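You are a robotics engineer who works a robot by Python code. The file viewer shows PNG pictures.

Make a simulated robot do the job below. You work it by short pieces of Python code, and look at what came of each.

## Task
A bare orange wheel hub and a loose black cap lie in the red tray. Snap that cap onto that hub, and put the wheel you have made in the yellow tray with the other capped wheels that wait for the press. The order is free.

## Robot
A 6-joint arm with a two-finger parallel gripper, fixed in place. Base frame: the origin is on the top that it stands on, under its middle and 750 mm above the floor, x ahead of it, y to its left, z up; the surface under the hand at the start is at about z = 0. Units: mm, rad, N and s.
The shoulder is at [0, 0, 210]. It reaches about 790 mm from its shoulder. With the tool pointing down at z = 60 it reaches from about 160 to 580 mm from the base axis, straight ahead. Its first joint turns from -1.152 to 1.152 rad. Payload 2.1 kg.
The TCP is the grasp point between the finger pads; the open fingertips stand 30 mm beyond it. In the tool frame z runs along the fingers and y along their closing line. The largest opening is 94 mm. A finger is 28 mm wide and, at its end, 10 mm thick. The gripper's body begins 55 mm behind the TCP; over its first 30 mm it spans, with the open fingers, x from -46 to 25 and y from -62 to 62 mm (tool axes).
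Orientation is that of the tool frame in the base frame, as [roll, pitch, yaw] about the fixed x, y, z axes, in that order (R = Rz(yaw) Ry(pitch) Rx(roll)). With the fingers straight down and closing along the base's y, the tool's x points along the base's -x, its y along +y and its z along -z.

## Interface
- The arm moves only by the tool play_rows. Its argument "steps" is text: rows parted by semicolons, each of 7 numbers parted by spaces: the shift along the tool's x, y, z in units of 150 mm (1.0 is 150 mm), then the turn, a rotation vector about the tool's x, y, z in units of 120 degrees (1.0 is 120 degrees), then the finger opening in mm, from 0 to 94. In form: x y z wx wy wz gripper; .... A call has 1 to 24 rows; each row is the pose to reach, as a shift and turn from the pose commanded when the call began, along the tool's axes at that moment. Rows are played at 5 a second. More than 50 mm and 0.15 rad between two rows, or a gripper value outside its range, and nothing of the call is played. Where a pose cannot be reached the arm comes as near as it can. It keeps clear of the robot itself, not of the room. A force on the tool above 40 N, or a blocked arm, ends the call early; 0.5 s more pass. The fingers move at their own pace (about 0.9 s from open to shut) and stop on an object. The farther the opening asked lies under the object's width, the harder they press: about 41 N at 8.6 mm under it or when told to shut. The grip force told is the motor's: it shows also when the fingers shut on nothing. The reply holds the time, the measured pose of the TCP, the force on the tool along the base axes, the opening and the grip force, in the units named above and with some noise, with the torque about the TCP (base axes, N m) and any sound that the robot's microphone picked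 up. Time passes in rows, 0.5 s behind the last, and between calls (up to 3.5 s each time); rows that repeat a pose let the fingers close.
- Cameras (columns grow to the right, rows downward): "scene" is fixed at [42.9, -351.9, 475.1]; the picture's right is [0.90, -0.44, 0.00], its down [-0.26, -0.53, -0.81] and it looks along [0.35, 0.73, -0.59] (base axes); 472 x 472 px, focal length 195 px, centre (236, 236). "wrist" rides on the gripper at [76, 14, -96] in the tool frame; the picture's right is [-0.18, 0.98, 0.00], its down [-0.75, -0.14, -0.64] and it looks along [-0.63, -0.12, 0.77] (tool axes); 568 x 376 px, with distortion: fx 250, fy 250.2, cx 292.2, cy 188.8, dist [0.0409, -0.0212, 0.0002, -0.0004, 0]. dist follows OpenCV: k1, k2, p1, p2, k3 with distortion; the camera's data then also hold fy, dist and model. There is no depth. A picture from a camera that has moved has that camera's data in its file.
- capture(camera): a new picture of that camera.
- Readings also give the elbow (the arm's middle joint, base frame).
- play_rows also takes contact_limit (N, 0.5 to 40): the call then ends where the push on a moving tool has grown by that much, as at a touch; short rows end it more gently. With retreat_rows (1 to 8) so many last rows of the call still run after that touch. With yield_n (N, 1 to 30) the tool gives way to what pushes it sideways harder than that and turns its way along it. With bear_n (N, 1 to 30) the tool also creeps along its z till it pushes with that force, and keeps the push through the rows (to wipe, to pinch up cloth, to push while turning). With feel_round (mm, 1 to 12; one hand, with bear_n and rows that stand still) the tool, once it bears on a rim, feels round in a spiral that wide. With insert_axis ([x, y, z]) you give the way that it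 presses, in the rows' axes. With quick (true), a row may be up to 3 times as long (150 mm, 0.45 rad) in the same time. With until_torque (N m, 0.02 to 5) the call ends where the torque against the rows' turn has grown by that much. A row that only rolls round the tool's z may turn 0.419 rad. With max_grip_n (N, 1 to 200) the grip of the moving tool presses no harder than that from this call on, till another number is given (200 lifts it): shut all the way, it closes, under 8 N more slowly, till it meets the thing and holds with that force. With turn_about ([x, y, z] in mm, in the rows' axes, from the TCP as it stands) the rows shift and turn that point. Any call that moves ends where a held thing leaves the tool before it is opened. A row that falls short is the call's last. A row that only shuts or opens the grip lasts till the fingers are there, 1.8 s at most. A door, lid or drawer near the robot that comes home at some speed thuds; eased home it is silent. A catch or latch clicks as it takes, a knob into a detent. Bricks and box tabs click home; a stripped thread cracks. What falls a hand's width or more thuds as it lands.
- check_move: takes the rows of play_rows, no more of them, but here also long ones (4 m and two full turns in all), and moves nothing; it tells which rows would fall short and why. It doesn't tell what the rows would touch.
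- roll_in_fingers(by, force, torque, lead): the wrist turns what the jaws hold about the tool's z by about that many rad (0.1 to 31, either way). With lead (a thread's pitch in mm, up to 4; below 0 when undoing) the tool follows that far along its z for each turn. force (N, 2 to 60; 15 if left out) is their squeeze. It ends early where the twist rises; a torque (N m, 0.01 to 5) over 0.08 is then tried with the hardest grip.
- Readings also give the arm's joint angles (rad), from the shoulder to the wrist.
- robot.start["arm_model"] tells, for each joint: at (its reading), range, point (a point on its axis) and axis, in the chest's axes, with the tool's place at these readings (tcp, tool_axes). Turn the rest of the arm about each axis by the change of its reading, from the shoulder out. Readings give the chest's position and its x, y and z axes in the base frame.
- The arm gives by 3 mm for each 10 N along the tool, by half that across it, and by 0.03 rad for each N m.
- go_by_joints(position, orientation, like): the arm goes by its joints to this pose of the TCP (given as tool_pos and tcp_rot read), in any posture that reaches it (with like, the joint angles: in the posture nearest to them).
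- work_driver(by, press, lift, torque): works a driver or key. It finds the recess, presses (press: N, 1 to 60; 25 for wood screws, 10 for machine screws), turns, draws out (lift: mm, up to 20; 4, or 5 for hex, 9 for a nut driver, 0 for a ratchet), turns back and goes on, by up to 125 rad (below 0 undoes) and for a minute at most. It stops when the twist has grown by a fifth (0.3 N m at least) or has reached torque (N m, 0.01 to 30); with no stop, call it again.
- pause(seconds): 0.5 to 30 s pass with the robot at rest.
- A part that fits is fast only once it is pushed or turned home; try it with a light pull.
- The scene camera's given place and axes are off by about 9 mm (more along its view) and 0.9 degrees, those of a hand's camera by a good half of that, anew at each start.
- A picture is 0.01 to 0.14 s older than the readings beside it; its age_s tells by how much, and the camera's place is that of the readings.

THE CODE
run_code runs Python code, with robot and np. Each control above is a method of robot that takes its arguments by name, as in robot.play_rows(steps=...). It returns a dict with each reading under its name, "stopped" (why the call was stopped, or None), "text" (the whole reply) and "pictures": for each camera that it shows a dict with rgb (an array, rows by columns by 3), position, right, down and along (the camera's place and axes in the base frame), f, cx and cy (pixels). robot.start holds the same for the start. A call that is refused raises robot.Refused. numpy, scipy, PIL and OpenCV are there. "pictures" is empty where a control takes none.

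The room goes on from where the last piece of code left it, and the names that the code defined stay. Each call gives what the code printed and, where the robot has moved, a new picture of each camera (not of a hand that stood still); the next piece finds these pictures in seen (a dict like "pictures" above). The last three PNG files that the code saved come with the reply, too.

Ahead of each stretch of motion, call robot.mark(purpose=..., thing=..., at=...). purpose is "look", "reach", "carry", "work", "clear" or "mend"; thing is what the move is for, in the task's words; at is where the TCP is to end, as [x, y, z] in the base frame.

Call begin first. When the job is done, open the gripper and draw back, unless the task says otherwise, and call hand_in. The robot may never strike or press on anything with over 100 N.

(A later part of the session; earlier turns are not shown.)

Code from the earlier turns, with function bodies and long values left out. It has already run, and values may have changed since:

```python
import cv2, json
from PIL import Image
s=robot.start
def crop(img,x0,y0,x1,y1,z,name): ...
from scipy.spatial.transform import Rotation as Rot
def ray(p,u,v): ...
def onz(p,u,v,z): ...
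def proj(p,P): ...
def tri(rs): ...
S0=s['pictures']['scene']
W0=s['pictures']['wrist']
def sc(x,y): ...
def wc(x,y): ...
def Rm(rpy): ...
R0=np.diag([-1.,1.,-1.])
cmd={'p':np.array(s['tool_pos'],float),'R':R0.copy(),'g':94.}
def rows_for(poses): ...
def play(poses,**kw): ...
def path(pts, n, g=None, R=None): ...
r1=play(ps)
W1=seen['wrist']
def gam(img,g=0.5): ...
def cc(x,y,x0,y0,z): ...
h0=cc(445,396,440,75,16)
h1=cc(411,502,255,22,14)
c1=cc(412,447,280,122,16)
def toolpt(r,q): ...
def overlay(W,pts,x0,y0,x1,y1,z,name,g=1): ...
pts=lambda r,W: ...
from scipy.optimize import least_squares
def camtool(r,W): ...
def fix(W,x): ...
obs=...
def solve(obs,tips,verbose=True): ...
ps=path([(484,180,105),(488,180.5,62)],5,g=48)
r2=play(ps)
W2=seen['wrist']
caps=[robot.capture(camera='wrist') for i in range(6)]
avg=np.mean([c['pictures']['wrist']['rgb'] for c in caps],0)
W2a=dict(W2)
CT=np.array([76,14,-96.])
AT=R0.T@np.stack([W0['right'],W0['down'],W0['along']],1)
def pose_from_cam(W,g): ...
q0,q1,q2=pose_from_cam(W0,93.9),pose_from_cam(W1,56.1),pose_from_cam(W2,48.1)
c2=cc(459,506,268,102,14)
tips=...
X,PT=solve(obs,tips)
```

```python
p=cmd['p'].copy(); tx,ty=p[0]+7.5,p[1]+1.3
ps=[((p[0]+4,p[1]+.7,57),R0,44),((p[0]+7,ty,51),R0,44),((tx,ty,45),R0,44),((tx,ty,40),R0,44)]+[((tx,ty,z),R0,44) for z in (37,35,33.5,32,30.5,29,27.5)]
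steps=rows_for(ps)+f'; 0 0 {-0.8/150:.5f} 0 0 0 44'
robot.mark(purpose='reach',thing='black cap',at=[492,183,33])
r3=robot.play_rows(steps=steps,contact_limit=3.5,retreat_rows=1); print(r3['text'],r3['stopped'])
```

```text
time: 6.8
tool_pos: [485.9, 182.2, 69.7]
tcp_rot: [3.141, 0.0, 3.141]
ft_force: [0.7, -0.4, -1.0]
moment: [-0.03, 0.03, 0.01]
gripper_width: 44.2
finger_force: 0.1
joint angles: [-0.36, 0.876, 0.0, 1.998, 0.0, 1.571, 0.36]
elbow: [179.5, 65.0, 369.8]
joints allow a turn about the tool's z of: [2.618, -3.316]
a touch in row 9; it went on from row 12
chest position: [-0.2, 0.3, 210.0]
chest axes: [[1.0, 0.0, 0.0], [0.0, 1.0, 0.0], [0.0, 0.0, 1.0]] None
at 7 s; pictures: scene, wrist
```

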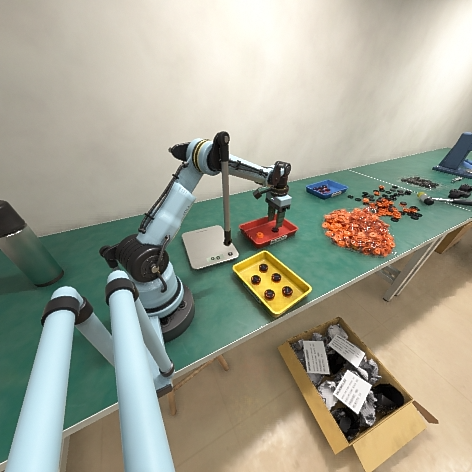

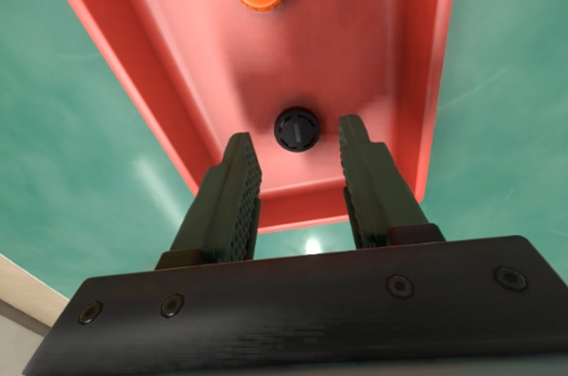

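```python
W3=seen['wrist']; q3=pose_from_cam(W3,44.2); print(q3)
def avgpic(n=5,cam='wrist'):
    cs=[robot.capture(camera=cam)['pictures'][cam] for i in range(n)]
    o=dict(cs[-1]); o['rgb']=np.mean([c['rgb'] for c in cs],0).astype(np.uint8); return o
W3a=avgpic()
crop(gam(W3a['rgb'],.5),264,97,330,163,14,'a.png')
for z in (8,10,12): print(z, proj(fix(W3,X[:6]),onz(fix(W2,X[:6]),*c2,z)))
```

```text
{'tool_pos': array([485.33, 184.23,  69.9 ]), 'tcp_rot': array([ 3.14,  0.  , -3.14]), 'gripper_width': 44.2}
8 [297.62 132.63]
10 [297.59 132.56]
12 [297.55 132.49]
at 7 s; pictures: a.png
```

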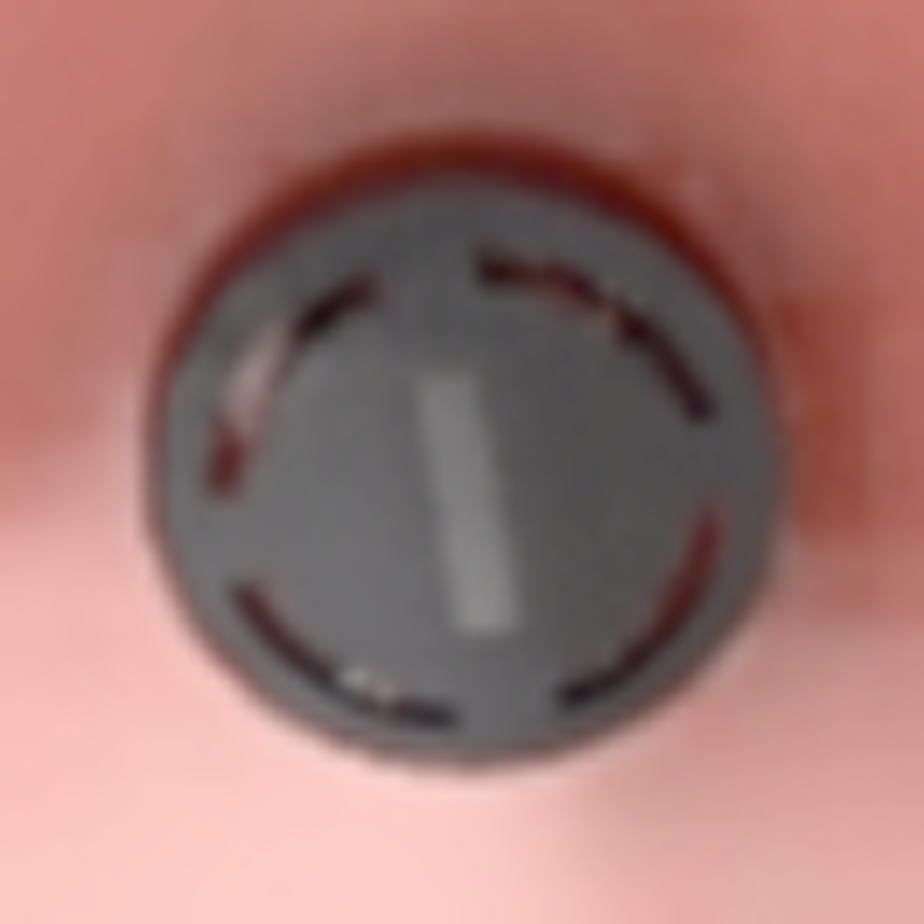

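```python
cmd.update(p=np.array(q3['tool_pos']),R=R0.copy(),g=44)
p=cmd['p'].copy(); tx,ty=492.4,184.0
ps=[((p[0]+2.5,ty,63),R0,44),((p[0]+5.5,ty,54),R0,44),((tx,ty,46),R0,44),((tx,ty,40),R0,44)]+[((tx,ty,z),R0,44) for z in (37,35.5,34.5,33.5,32.5,31.5)]
ps+=[((tx,ty,32.1),R0,44),((tx,ty,32.1),R0,18),((tx,ty,32.1),R0,18)]
robot.mark(purpose='reach',thing='black cap',at=[492,183,35])
r4=robot.play_rows(steps=rows_for(ps),contact_limit=3,retreat_rows=3); print(r4['text'],r4['stopped'])
```

```text
time: 10.7
tool_pos: [492.5, 180.4, 34.6]
tcp_rot: [3.141, 0.0, 3.141]
ft_force: [0.8, 0.2, 0.0]
moment: [0.02, 0.04, 0.03]
gripper_width: 29.6
finger_force: 41.1
joint angles: [-0.351, 0.974, 0.0, 2.073, 0.0, 1.571, 0.351]
elbow: [192.1, 68.7, 349.7]
joints allow a turn about the tool's z of: [2.618, -3.316]
a touch in row 9; it went on from row 11
chest position: [-0.2, 0.3, 210.0]
chest axes: [[1.0, 0.0, 0.0], [0.0, 1.0, 0.0], [0.0, 0.0, 1.0]] None
at 11 s; pictures: scene, wrist
```

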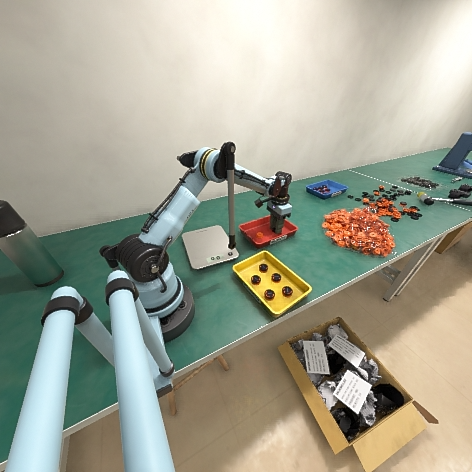

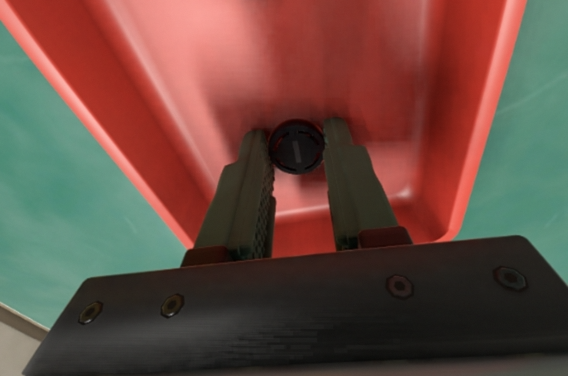

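```python
W4=seen['wrist']; q4=pose_from_cam(W4,29.6); print(q4)
W4a=avgpic(6)
crop(gam(W4a['rgb'],.45),252,105,342,195,11,'a.png')
print(proj(fix(W4,X[:6]),[[492.4,184,10],toolpt(q4,[0,0,24])]))
```

```text
{'tool_pos': array([493.43, 182.85,  33.29]), 'tcp_rot': array([-3.14,  0.  ,  3.14]), 'gripper_width': 29.6}
[[299.07 151.91]
 [297.15 153.28]]
at 11 s; pictures: a.png
```

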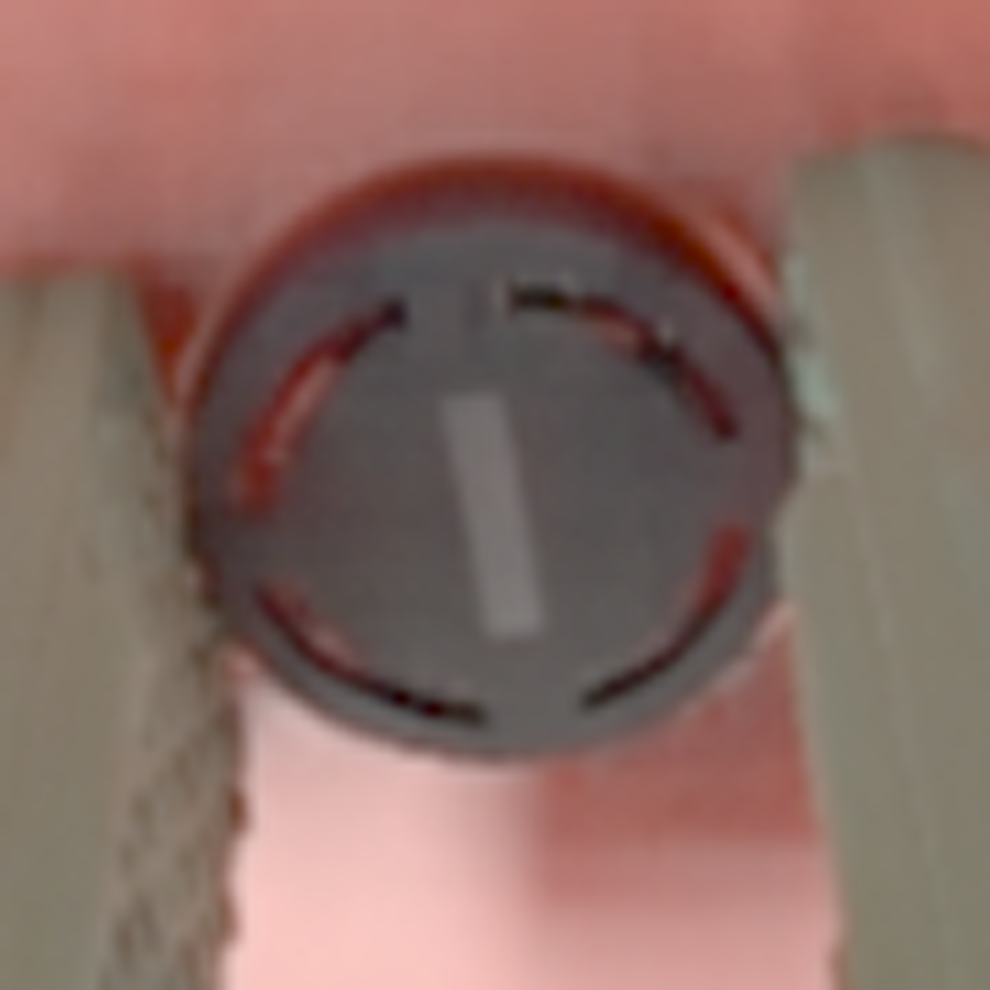

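```python
c4=cc(493,516,252,105,11)
cmd.update(p=np.array(q4['tool_pos']),R=R0.copy(),g=18)
p=cmd['p'].copy()
ps=path([(p[0],p[1],62),(470,181,64),(434,179.5,60)],7)
robot.mark(purpose='carry',thing='black cap',at=[412,179,45])
r5=play(ps)
```

```text
time: 12.6
tool_pos: [435.3, 176.5, 58.8]
tcp_rot: [3.141, 0.0, 3.141]
ft_force: [-0.2, 0.1, -1.0]
moment: [-0.01, -0.01, -0.02]
gripper_width: 29.6
finger_force: 40.9
joint angles: [-0.387, 0.721, 0.0, 2.176, 0.0, 1.571, 0.387]
elbow: [152.3, 60.6, 396.2]
joints allow a turn about the tool's z of: [2.618, -3.316]
chest position: [-0.2, 0.3, 210.0]
chest axes: [[1.0, 0.0, 0.0], [0.0, 1.0, 0.0], [0.0, 0.0, 1.0]]
at 13 s; pictures: scene, wrist
```

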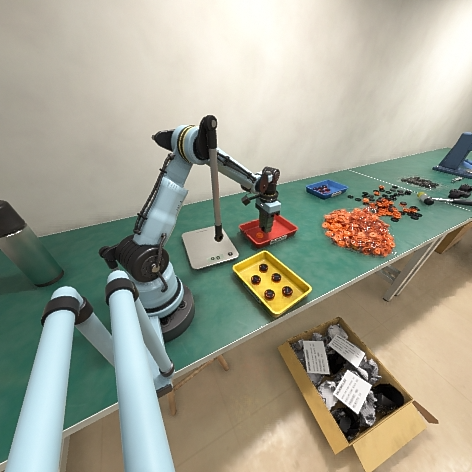

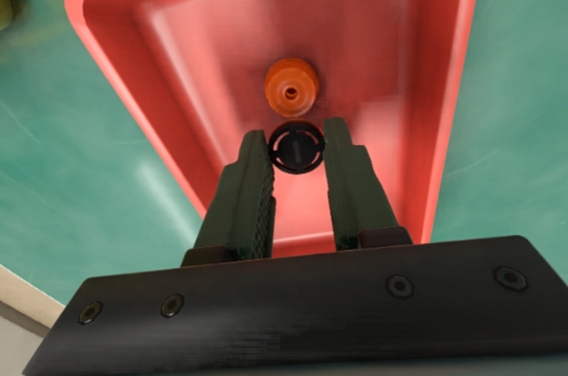

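```python
W5=seen['wrist']; q5=pose_from_cam(W5,29.6); print(q5)
W5a=avgpic(8)
crop(gam(W5a['rgb'],.45),252,105,342,195,11,'a.png')
crop(gam(W5a['rgb'],.8),256,52,328,124,14,'b.png')
g=W5a['rgb'][:,:,1].astype(float); g=np.clip((g-10)/(130-10),0,1)*255
crop(g.astype(np.uint8),256,52,328,124,14,'c.png')
```

```text
{'tool_pos': array([434.13, 178.84,  59.31]), 'tcp_rot': array([-3.14,  0.  ,  3.14]), 'gripper_width': 29.6}
at 13 s; pictures: a.png, b.png, c.png
```

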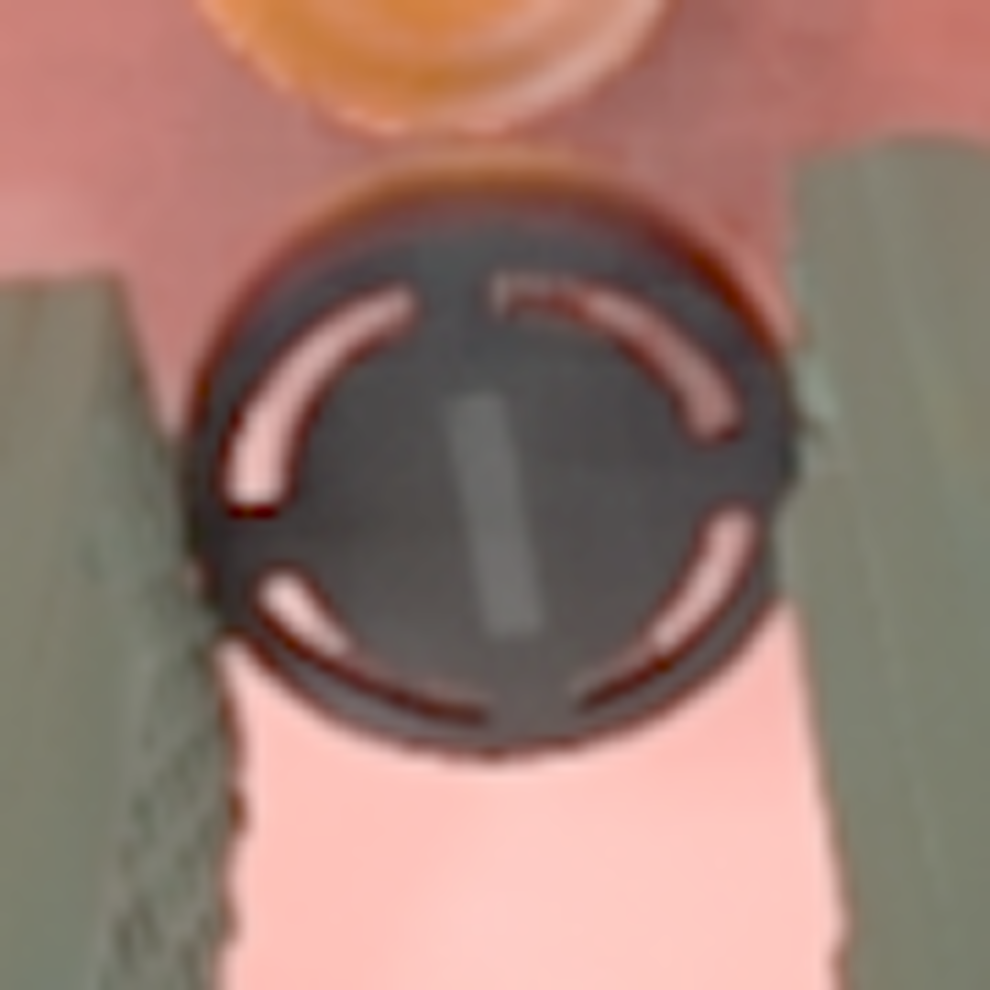

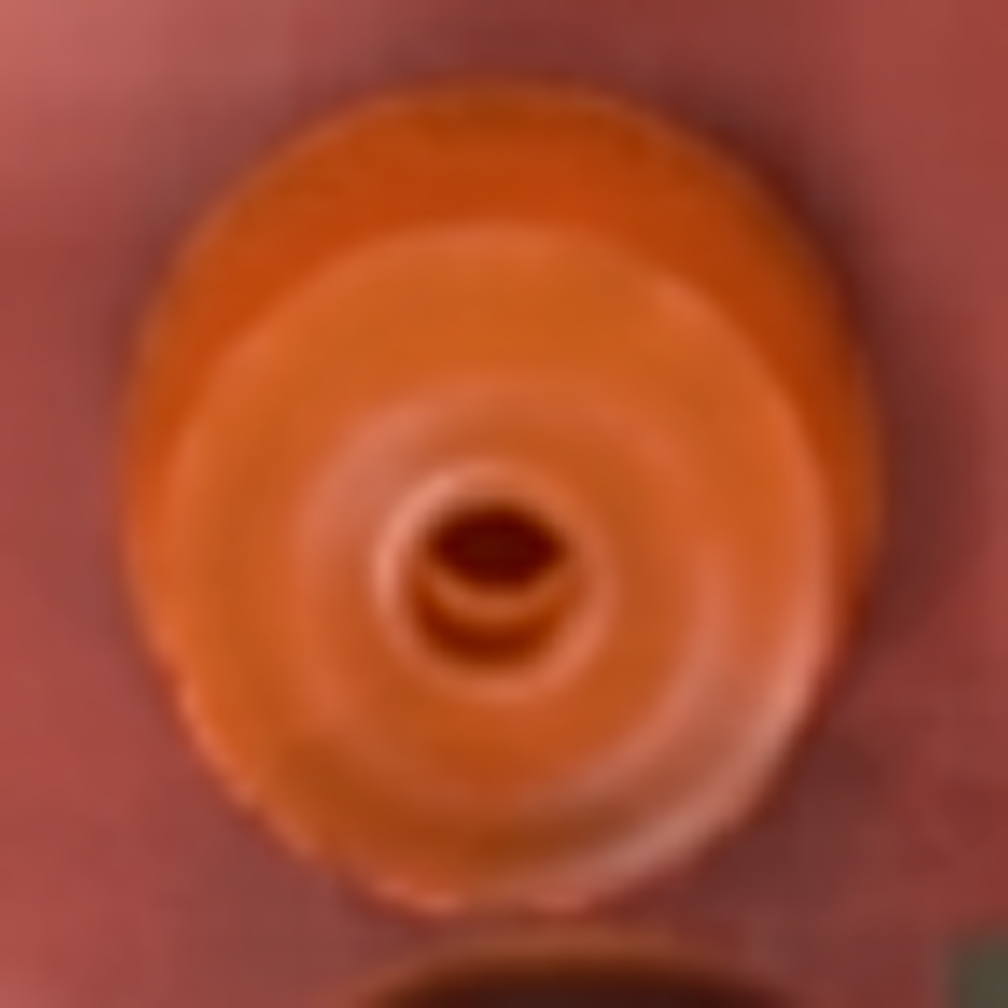

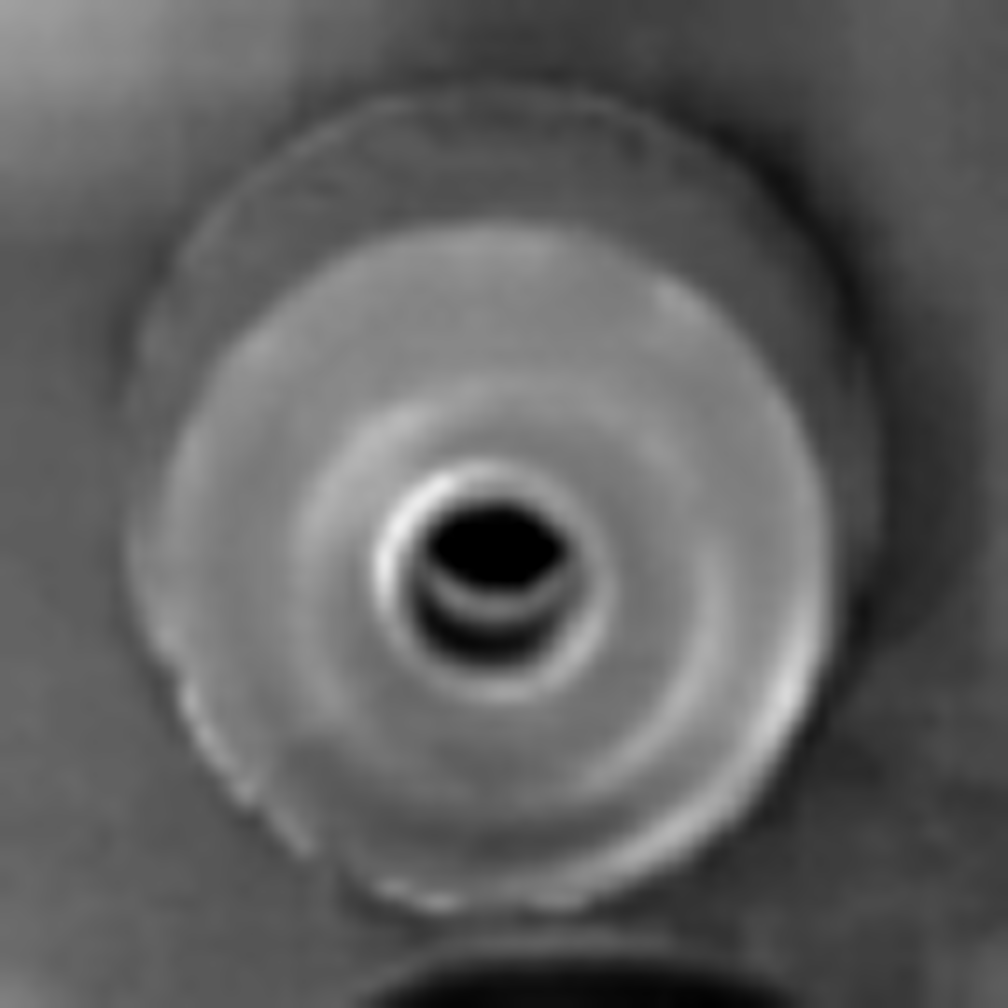

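```python
h5=cc(495,585,256,52,14); c3=cc(468,503,264,97,14)
obs['hub']=[(W0,h0),(W1,h1),(S0,cc(297,385,245,215,20)),(W5,h5)]
obs['cap']=[(W1,c1),(S0,cc(603,291,245,215,20)),(W2,c2),(W3,c3)]
X,PT=solve(obs,tips)
def fitc(W,pts,z):
    Wf=fix(W,X[:6]); P=np.array([onz(Wf,u,v,z)[:2] for u,v in pts])
    o=least_squares(lambda x:np.linalg.norm(P-x[:2],axis=1)-x[2],[*P.mean(0),14]); return o.x,round(float(np.std(o.fun)),2)
top5=[cc(x,y,256,52,14) for x,y in [(500,220),(350,258),(235,350),(160,520),(180,700),(300,850),(500,918),(680,868),(800,730),(835,570),(795,410),(670,275)]]
bot5=[cc(x,y,256,52,14) for x,y in [(500,80),(350,112),(225,205),(145,340),(122,480),(650,110),(770,200),(850,320),(882,480)]]
top1=[cc(x,y,255,22,14) for x,y in [(410,210),(280,255),(190,360),(160,490),(190,630),(290,738),(415,772),(540,735),(635,625),(665,490),(632,360),(540,255)]]
bot1=[cc(x,y,255,22,14) for x,y in [(410,118),(290,150),(190,250),(140,390),(540,150),(640,250),(692,390)]]
top0=[cc(x,y,440,75,16) for x,y in [(520,228),(600,255),(632,320),(590,430),(490,520),(380,555),(290,520),(272,450),(320,335),(420,255)]]
capb4=[cc(x,y,252,105,11) for x,y in [(490,152),(380,175),(280,238),(205,350),(600,168),(700,228),(775,325)]]
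capt4=[cc(x,y,252,105,11) for x,y in [(490,760),(380,742),(290,690),(240,645),(600,745),(700,690),(760,630)]]
for z in (12,13,14,15,16,17,18): print('hubtop',z,fitc(W5,top5,z),fitc(W1,top1,z),fitc(W0,top0,z))
for z in (2,3,4,5,6): print('bottom',z,fitc(W5,bot5,z),fitc(W1,bot1,z),'cap',fitc(W4,capb4,z))
for z in (6,7,8,9,10,11): print('captop',z,fitc(W4,capt4,z),onz(fix(W4,X[:6]),*c4,z),onz(fix(W2,X[:6]),*c2,z),onz(fix(W1,X[:6]),*c1,z))
```

```text
cost 10.48881723351958 wrist [-3.22  0.62 12.15] [-0.03  0.51 -0.52] scene [-0.99  2.85 -4.83] [-0.42  0.36  0.51] finger [13.38  0.84 29.85]
hub [411.1  179.42  13.86] [1.12 0.35 2.52]
cap [493.5  183.58   6.97] [2.16 0.39 4.07]
w1 [323.92  16.29  11.14] [1.74 1.12 5.87]
w2 [336.12 -38.29  11.13] [1.93 0.99 5.87]
w3 [334.01 -95.84  11.16] [1.94 1.62 5.88]
w4 [280.87 -81.69  11.14] [1.36 1.39 5.88]
[-0.8   0.15  1.52 -0.06  1.27 -1.29 -0.14  0.41 -0.4  -0.61  0.52  0.74
 -0.42  0.56 -0.15 -0.15  0.04 -0.24 -0.72  0.23 -0.28 -0.11  0.13  0.18
  0.11  0.15  0.67 -0.39  0.09  0.42  0.03 -0.04  0.16 -0.16 -0.17  0.05
 -0.08 -0.24 -0.85  0.87 -0.44 -0.35 -0.32 -0.58  0.67  0.77  2.03  0.78
  0.52 -0.89 -0.97  0.48 -0.45 -0.18 -0.09 -0.05  0.04 -0.27 -0.23 -0.11
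  0.07  0.27  0.3   0.15 -0.09 -0.17 -0.04 -0.04  0.05 -0.01 -0.03  0.05
 -0.01]
hubtop 12 (array([411.96, 179.49,  12.84]), 0.07) (array([411.81, 178.95,  12.86]), 0.12) (array([412.56, 181.04,  13.29]), 0.11)
hubtop 13 (array([411.61, 179.55,  12.74]), 0.07) (array([411.6 , 179.02,  12.8 ]), 0.12) (array([412.07, 180.42,  13.25]), 0.11)
hubtop 14 (array([411.27, 179.62,  12.65]), 0.07) (array([411.38, 179.09,  12.73]), 0.12) (array([411.59, 179.8 ,  13.21]), 0.11)
hubtop 15 (array([410.92, 179.68,  12.55]), 0.07) (array([411.17, 179.15,  12.67]), 0.12) (array([411.1 , 179.18,  13.17]), 0.11)
hubtop 16 (array([410.58, 179.75,  12.46]), 0.07) (array([410.96, 179.22,  12.6 ]), 0.12) (array([410.61, 178.56,  13.13]), 0.11)
hubtop 17 (array([410.23, 179.81,  12.36]), 0.07) (array([410.74, 179.29,  12.54]), 0.12) (array([410.12, 177.94,  13.09]), 0.11)
hubtop 18 (array([409.88, 179.88,  12.27]), 0.07) (array([410.53, 179.36,  12.47]), 0.11) (array([409.63, 177.32,  13.05]), 0.11)
bottom 2 (array([411.95, 179.66,  15.13]), 0.04) (array([411.28, 179.14,  14.78]), 0.07) cap (array([492.35, 182.72,  14.51]), 0.07)
bottom 3 (array([411.63, 179.72,  15.03]), 0.04) (array([411.08, 179.21,  14.71]), 0.07) cap (array([491.78, 182.8 ,  14.39]), 0.07)
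bottom 4 (array([411.3 , 179.78,  14.92]), 0.04) (array([410.88, 179.27,  14.64]), 0.07) cap (array([491.21, 182.88,  14.27]), 0.07)
bottom 5 (array([410.98, 179.84,  14.82]), 0.04) (array([410.68, 179.34,  14.57]), 0.07) cap (array([490.63, 182.96,  14.14]), 0.07)
bottom 6 (array([410.66, 179.9 ,  14.71]), 0.04) (array([410.48, 179.4 ,  14.5 ]), 0.06) cap (array([490.06, 183.04,  14.02]), 0.07)
captop 6 (array([494.25, 182.52,  14.75]), 0.07) [494.36 182.32   6.  ] [494.4  183.76   6.  ] [492.93 183.33   6.  ]
captop 7 (array([493.64, 182.61,  14.63]), 0.07) [493.75 182.41   7.  ] [493.86 183.81   7.  ] [492.33 183.37   7.  ]
captop 8 (array([493.04, 182.69,  14.5 ]), 0.07) [493.14 182.49   8.  ] [493.32 183.87   8.  ] [491.73 183.42   8.  ]
captop 9 (array([492.43, 182.78,  14.37]), 0.07) [492.53 182.58   9.  ] [492.78 183.93   9.  ] [491.12 183.46   9.  ]
captop 10 (array([491.82, 182.86,  14.24]), 0.07) [491.92 182.67  10.  ] [492.24 183.98  10.  ] [490.52 183.51  10.  ]
captop 11 (array([491.21, 182.95,  14.11]), 0.07) [491.31 182.75  11.  ] [491.7  184.04  11.  ] [489.92 183.55  11.  ]
at 13 s; pictures: none, as the robot has not moved
```

```python
ps=path([(414,180.3,60),(412.5,180.35,56),(412.5,180.35,49.5)],5)
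robot.mark(purpose='carry',thing='black cap',at=[412.5,179,49])
r6=play(ps)
```

```text
time: 13.9
tool_pos: [414.7, 177.9, 50.4]
tcp_rot: [3.141, 0.0, 3.141]
ft_force: [-0.6, 0.4, 0.2]
moment: [-0.01, -0.03, -0.02]
gripper_width: 29.6
finger_force: 41.1
joint angles: [-0.407, 0.679, 0.0, 2.255, 0.0, 1.571, 0.407]
elbow: [145.6, 58.2, 403.4]
joints allow a turn about the tool's z of: [2.443, -3.316]
chest position: [-0.2, 0.3, 210.0]
chest axes: [[1.0, 0.0, 0.0], [0.0, 1.0, 0.0], [0.0, 0.0, 1.0]]
at 14 s; pictures: scene, wrist
```

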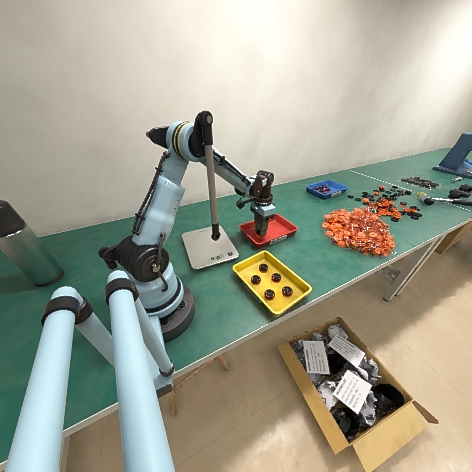

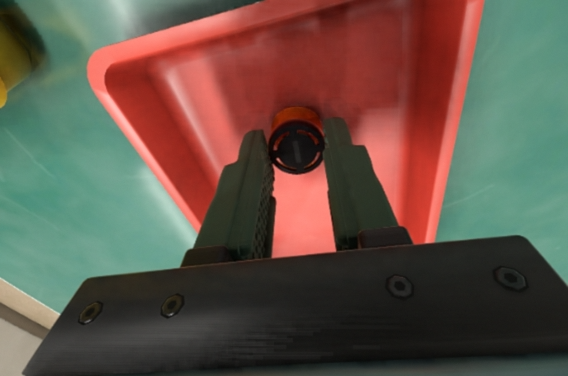

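```python
W6=seen['wrist']; q6=pose_from_cam(W6,29.6); print(q6)
W6a=avgpic(8)
def circ(c,r,z,n=48): t=np.linspace(0,2*np.pi,n,endpoint=False); return np.c_[c[0]+r*np.cos(t),c[1]+r*np.sin(t),np.full(n,z)]
Wf=fix(W6,X[:6])
crop(gam(W6a['rgb'],.55),258,98,338,182,12,'a.png')
overlay(W6a,np.r_[proj(Wf,circ((411.45,179.75),15,3.5)),proj(Wf,circ((411.27,179.62),12.65,14))],258,98,338,182,12,'b.png',.55)
```

```text
{'tool_pos': array([412.69, 179.45,  50.48]), 'tcp_rot': array([-3.14,  0.  ,  3.14]), 'gripper_width': 29.6}
at 14 s; pictures: a.png, b.png
```

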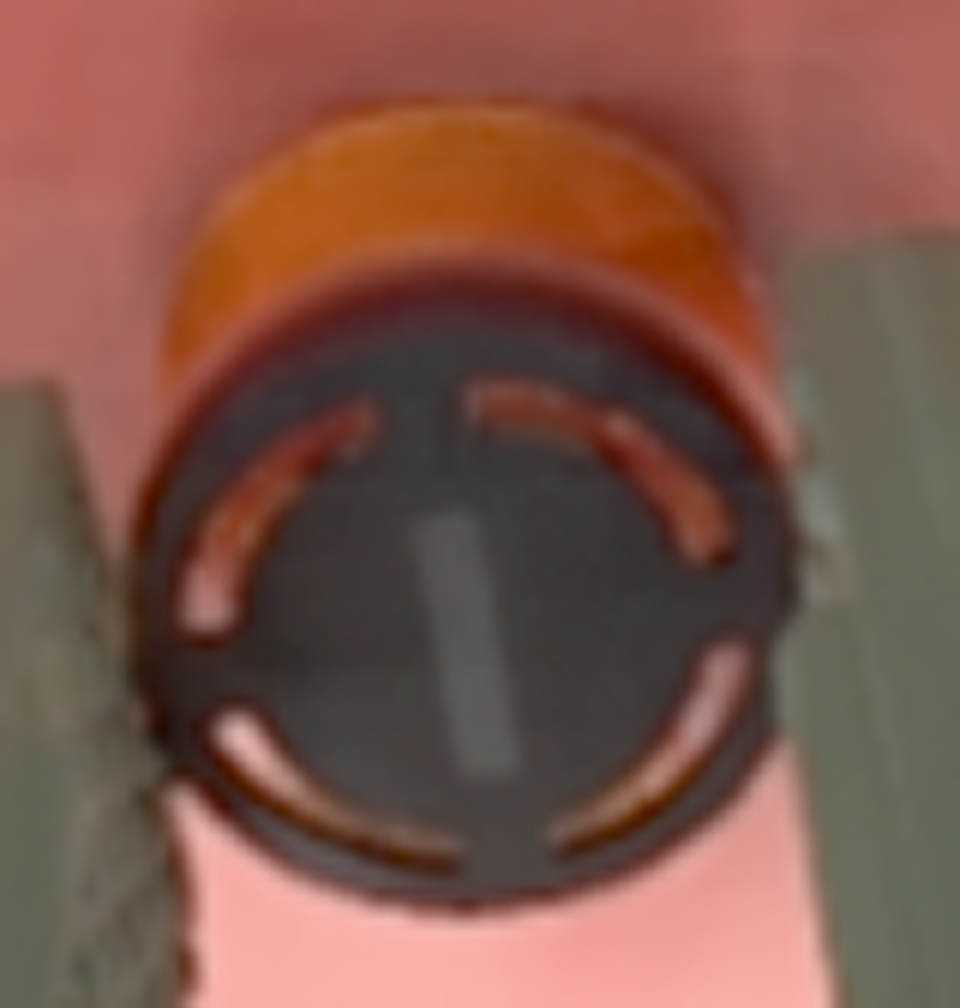

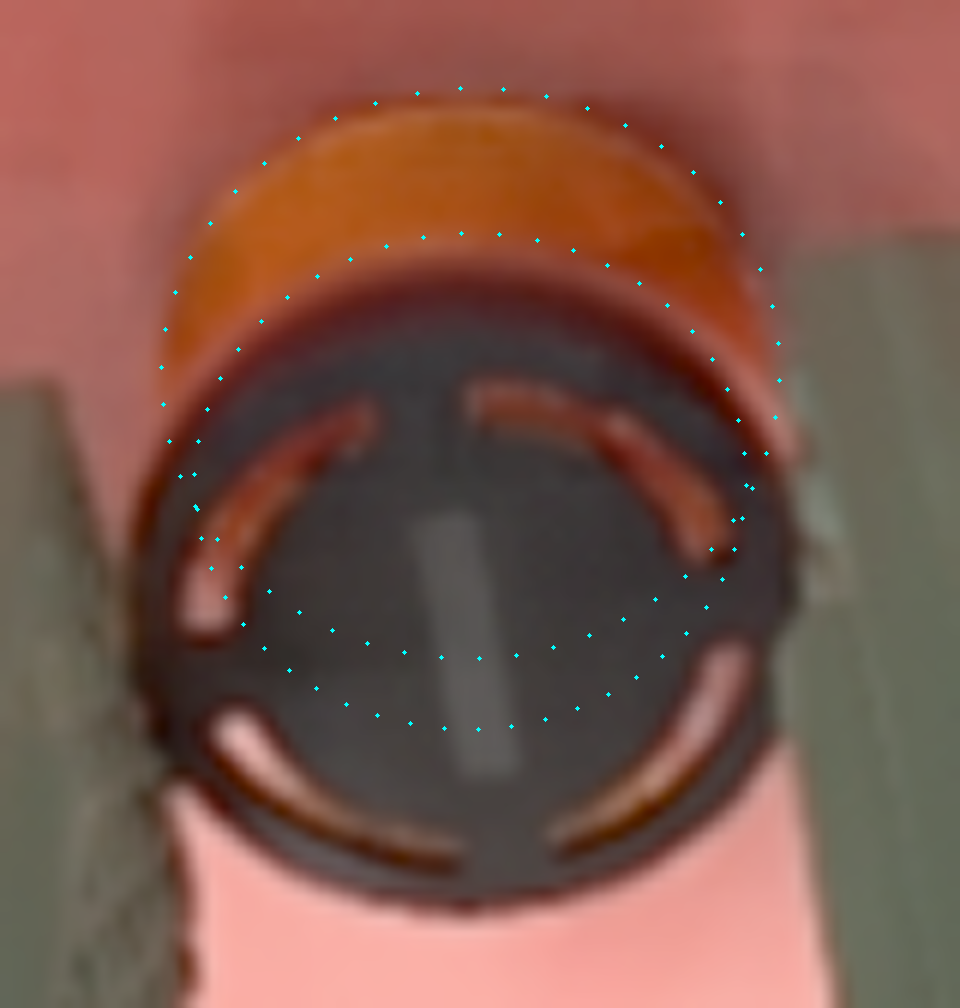

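```python
tx,ty=cmd['p'][0]+.35,cmd['p'][1]+.25
ps=[((tx,ty,z),R0,18) for z in (47.5,45.5,44,42.5,41,39.5,38,36.5,35)]
robot.mark(purpose='work',thing='black cap onto orange hub',at=[413,179,41])
r7=robot.play_rows(steps=rows_for(ps),contact_limit=5); print(r7['text'],r7['stopped'])
```

```text
time: 16.0
tool_pos: [414.4, 177.9, 41.5]
tcp_rot: [3.141, 0.0, 3.141]
ft_force: [-1.1, -0.4, 0.9]
moment: [-0.01, 0.0, 0.0]
gripper_width: 29.6
finger_force: 41.2
joint angles: [-0.407, 0.703, 0.0, 2.281, 0.0, 1.571, 0.407]
elbow: [150.0, 62.2, 402.8]
joints allow a turn about the tool's z of: [2.443, -3.316]
chest position: [-0.2, 0.3, 210.0]
chest axes: [[1.0, 0.0, 0.0], [0.0, 1.0, 0.0], [0.0, 0.0, 1.0]]
stopped in row 8: the force on the tool changed by as much as was asked; the commanded pose now lies on the row's line, as far along as the tool got stopped in row 8: the force on the tool changed by as much as was asked; the commanded pose now lies on the row's line, as far along as the tool got
at 16 s; pictures: scene, wrist
```

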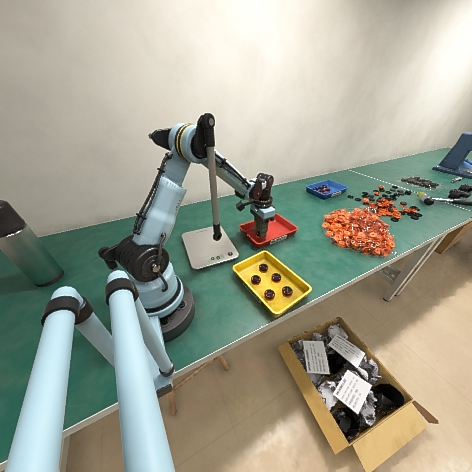

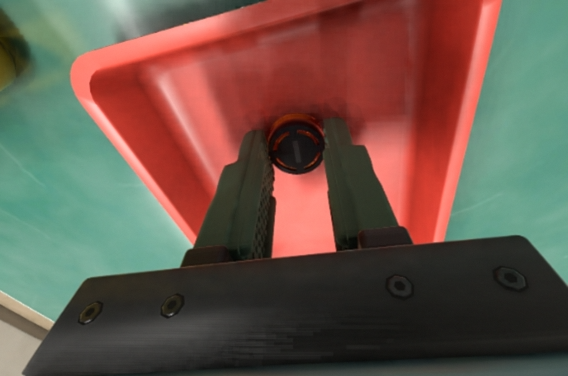

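```python
W7=seen['wrist']; q7=pose_from_cam(W7,29.6); print(q7)
W7a=avgpic(8); Wf=fix(W7,X[:6])
crop(gam(W7a['rgb'],.5),258,98,338,182,12,'a.png')
overlay(W7a,np.r_[proj(Wf,circ((411.45,179.75),15,3.5)),proj(Wf,circ((411.27,179.62),12.65,14))],258,98,338,182,12,'b.png',.5)
```

```text
{'tool_pos': array([414.45, 179.57,  41.54]), 'tcp_rot': array([-3.14,  0.  ,  3.14]), 'gripper_width': 29.6}
at 16 s; pictures: a.png, b.png
```

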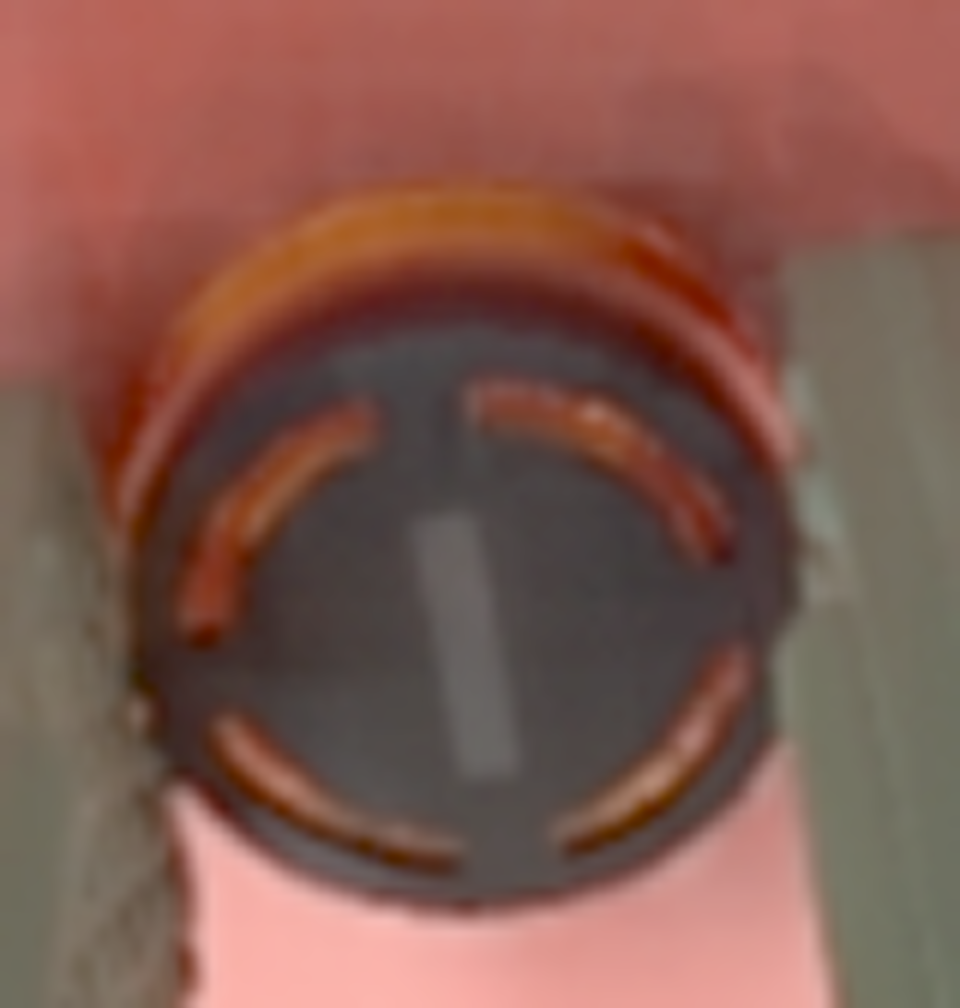

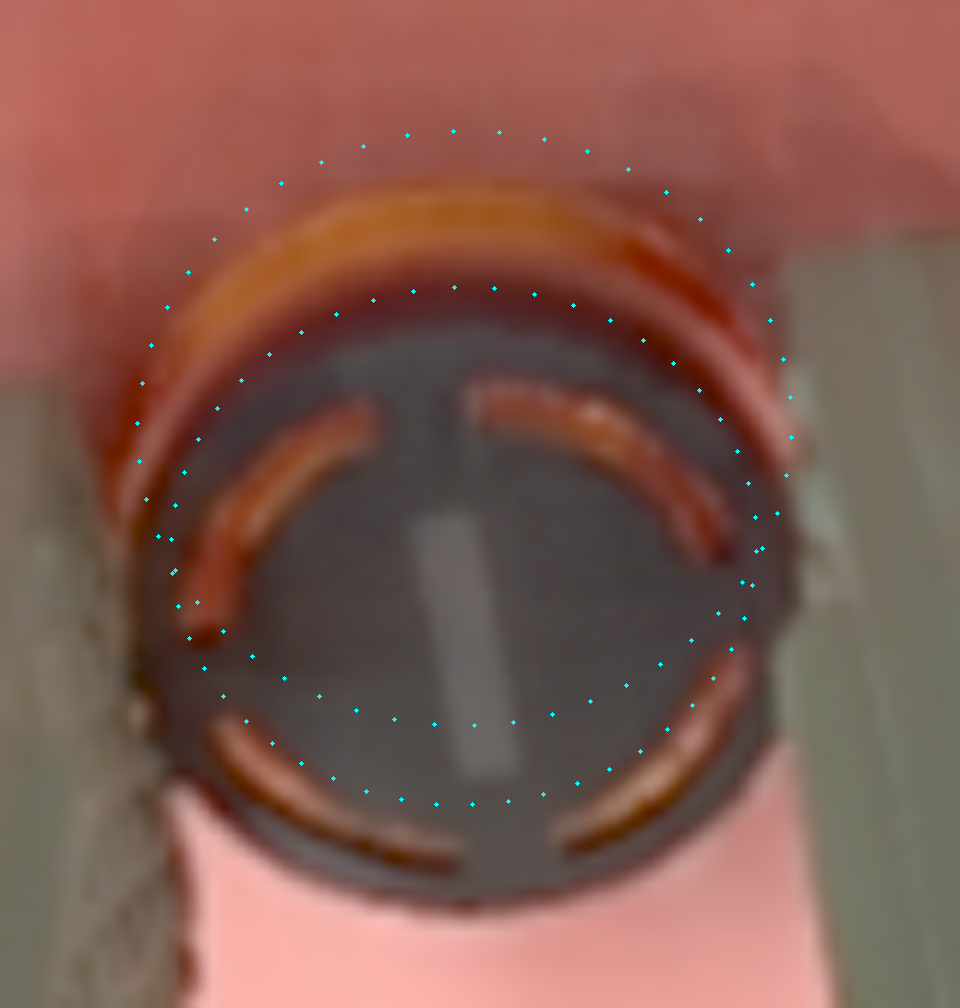

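```python
robot.mark(purpose='work',thing='black cap onto orange hub',at=[414,178,39.5])
r8=robot.play_rows(steps='; '.join(['0 0 0 0 0 0 18']*8),bear_n=25); print(r8['text'],r8['stopped'])
```

```text
time: 17.8
tool_pos: [414.2, 177.8, 41.1]
tcp_rot: [3.141, 0.0, 3.141]
ft_force: [0.5, 0.3, 23.2]
mean force: [-0.56, -0.14, 21.7]
moment: [-0.03, 0.03, 0.0]
gripper_width: 29.3
finger_force: 40.9
joint angles: [-0.407, 0.705, 0.0, 2.283, 0.0, 1.573, 0.407]
elbow: [150.0, 62.2, 402.8]
joints allow a turn about the tool's z of: [2.443, -3.316]
chest position: [-0.2, 0.3, 210.0]
chest axes: [[1.0, 0.0, 0.0002], [0.0, 1.0, 0.0001], [-0.0002, -0.0001, 1.0]]
heard: snap None
at 18 s; pictures: scene, wrist
```

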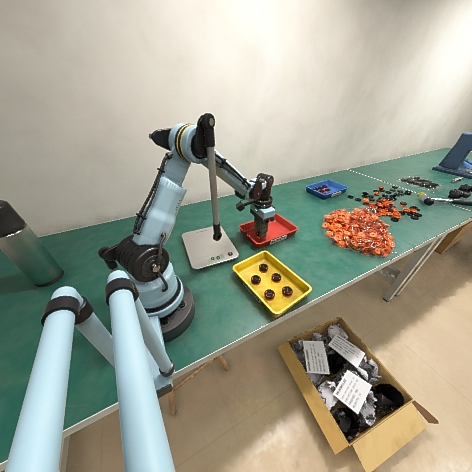

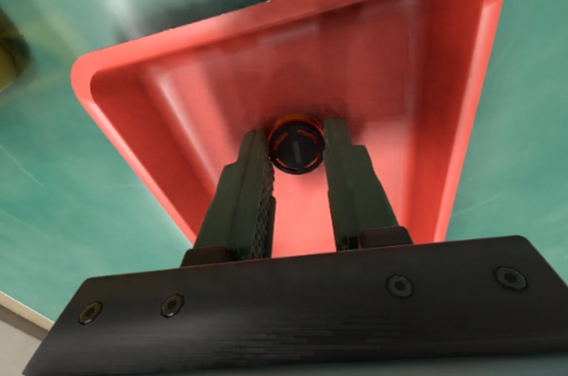

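```python
W8=seen['wrist']; q8=pose_from_cam(W8,29.3); print(q8)
W8a=avgpic(6); crop(gam(W8a['rgb'],.5),258,98,338,182,12,'a.png')
S8=avgpic(8,'scene')
def topview(W,xs,ys,z,k=4):
    xx,yy=np.meshgrid(np.arange(xs[1],xs[0],-1/k),np.arange(ys[1],ys[0],-1/k),indexing='ij')
    uv=proj(W,np.c_[xx.ravel(),yy.ravel(),np.full(xx.size,z)]).reshape(*xx.shape,2).astype(np.float32)
    im=cv2.remap(W['rgb'],uv[...,0],uv[...,1],cv2.INTER_CUBIC)
    for x in range(int(np.ceil(xs[0]/20))*20,xs[1],20):
        r=int((xs[1]-x)*k); cv2.line(im,(0,r),(im.shape[1],r),(0,0,255),1); cv2.putText(im,str(x),(2,r-2),0,.45,(255,255,255),1)
    for y in range(int(np.ceil(ys[0]/20))*20,ys[1],20):
        c=int((ys[1]-y)*k); cv2.line(im,(c,0),(c,im.shape[0]),(0,0,255),1); cv2.putText(im,str(y),(c+2,12),0,.45,(255,255,255),1)
    return im
Image.fromarray(topview(fix(S8,X[6:12]),(210,410),(-180,100),3)).save('b.png')
Image.fromarray(topview(fix(W0,X[:6]),(210,410),(-180,100),3)).save('c.png')
Sf=fix(S0,X[6:12])
for nm,(a,b) in {'far':(395,447),'right':(770,748),'left':(145,580),'near':(490,948),'w5':(327,676)}.items(): print(nm,onz(Sf,*sc(a,b),35),onz(Sf,*sc(a,b),13))
```

```text
{'tool_pos': array([414.19, 179.48,  41.2 ]), 'tcp_rot': array([ 3.14, -0.  ,  3.14]), 'gripper_width': 29.3}
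far [355.27  62.12  35.  ] [371.03  83.02  13.  ]
right [ 383.29 -132.97   35.  ] [ 400.45 -121.81   13.  ]
left [223.75  38.8   35.  ] [232.95  58.54  13.  ]
near [ 250.34 -152.09   35.  ] [ 260.86 -141.88   13.  ]
w5 [262.08 -35.3   35.  ] [273.19 -19.27  13.  ]
at 18 s; pictures: a.png, b.png, c.png
```

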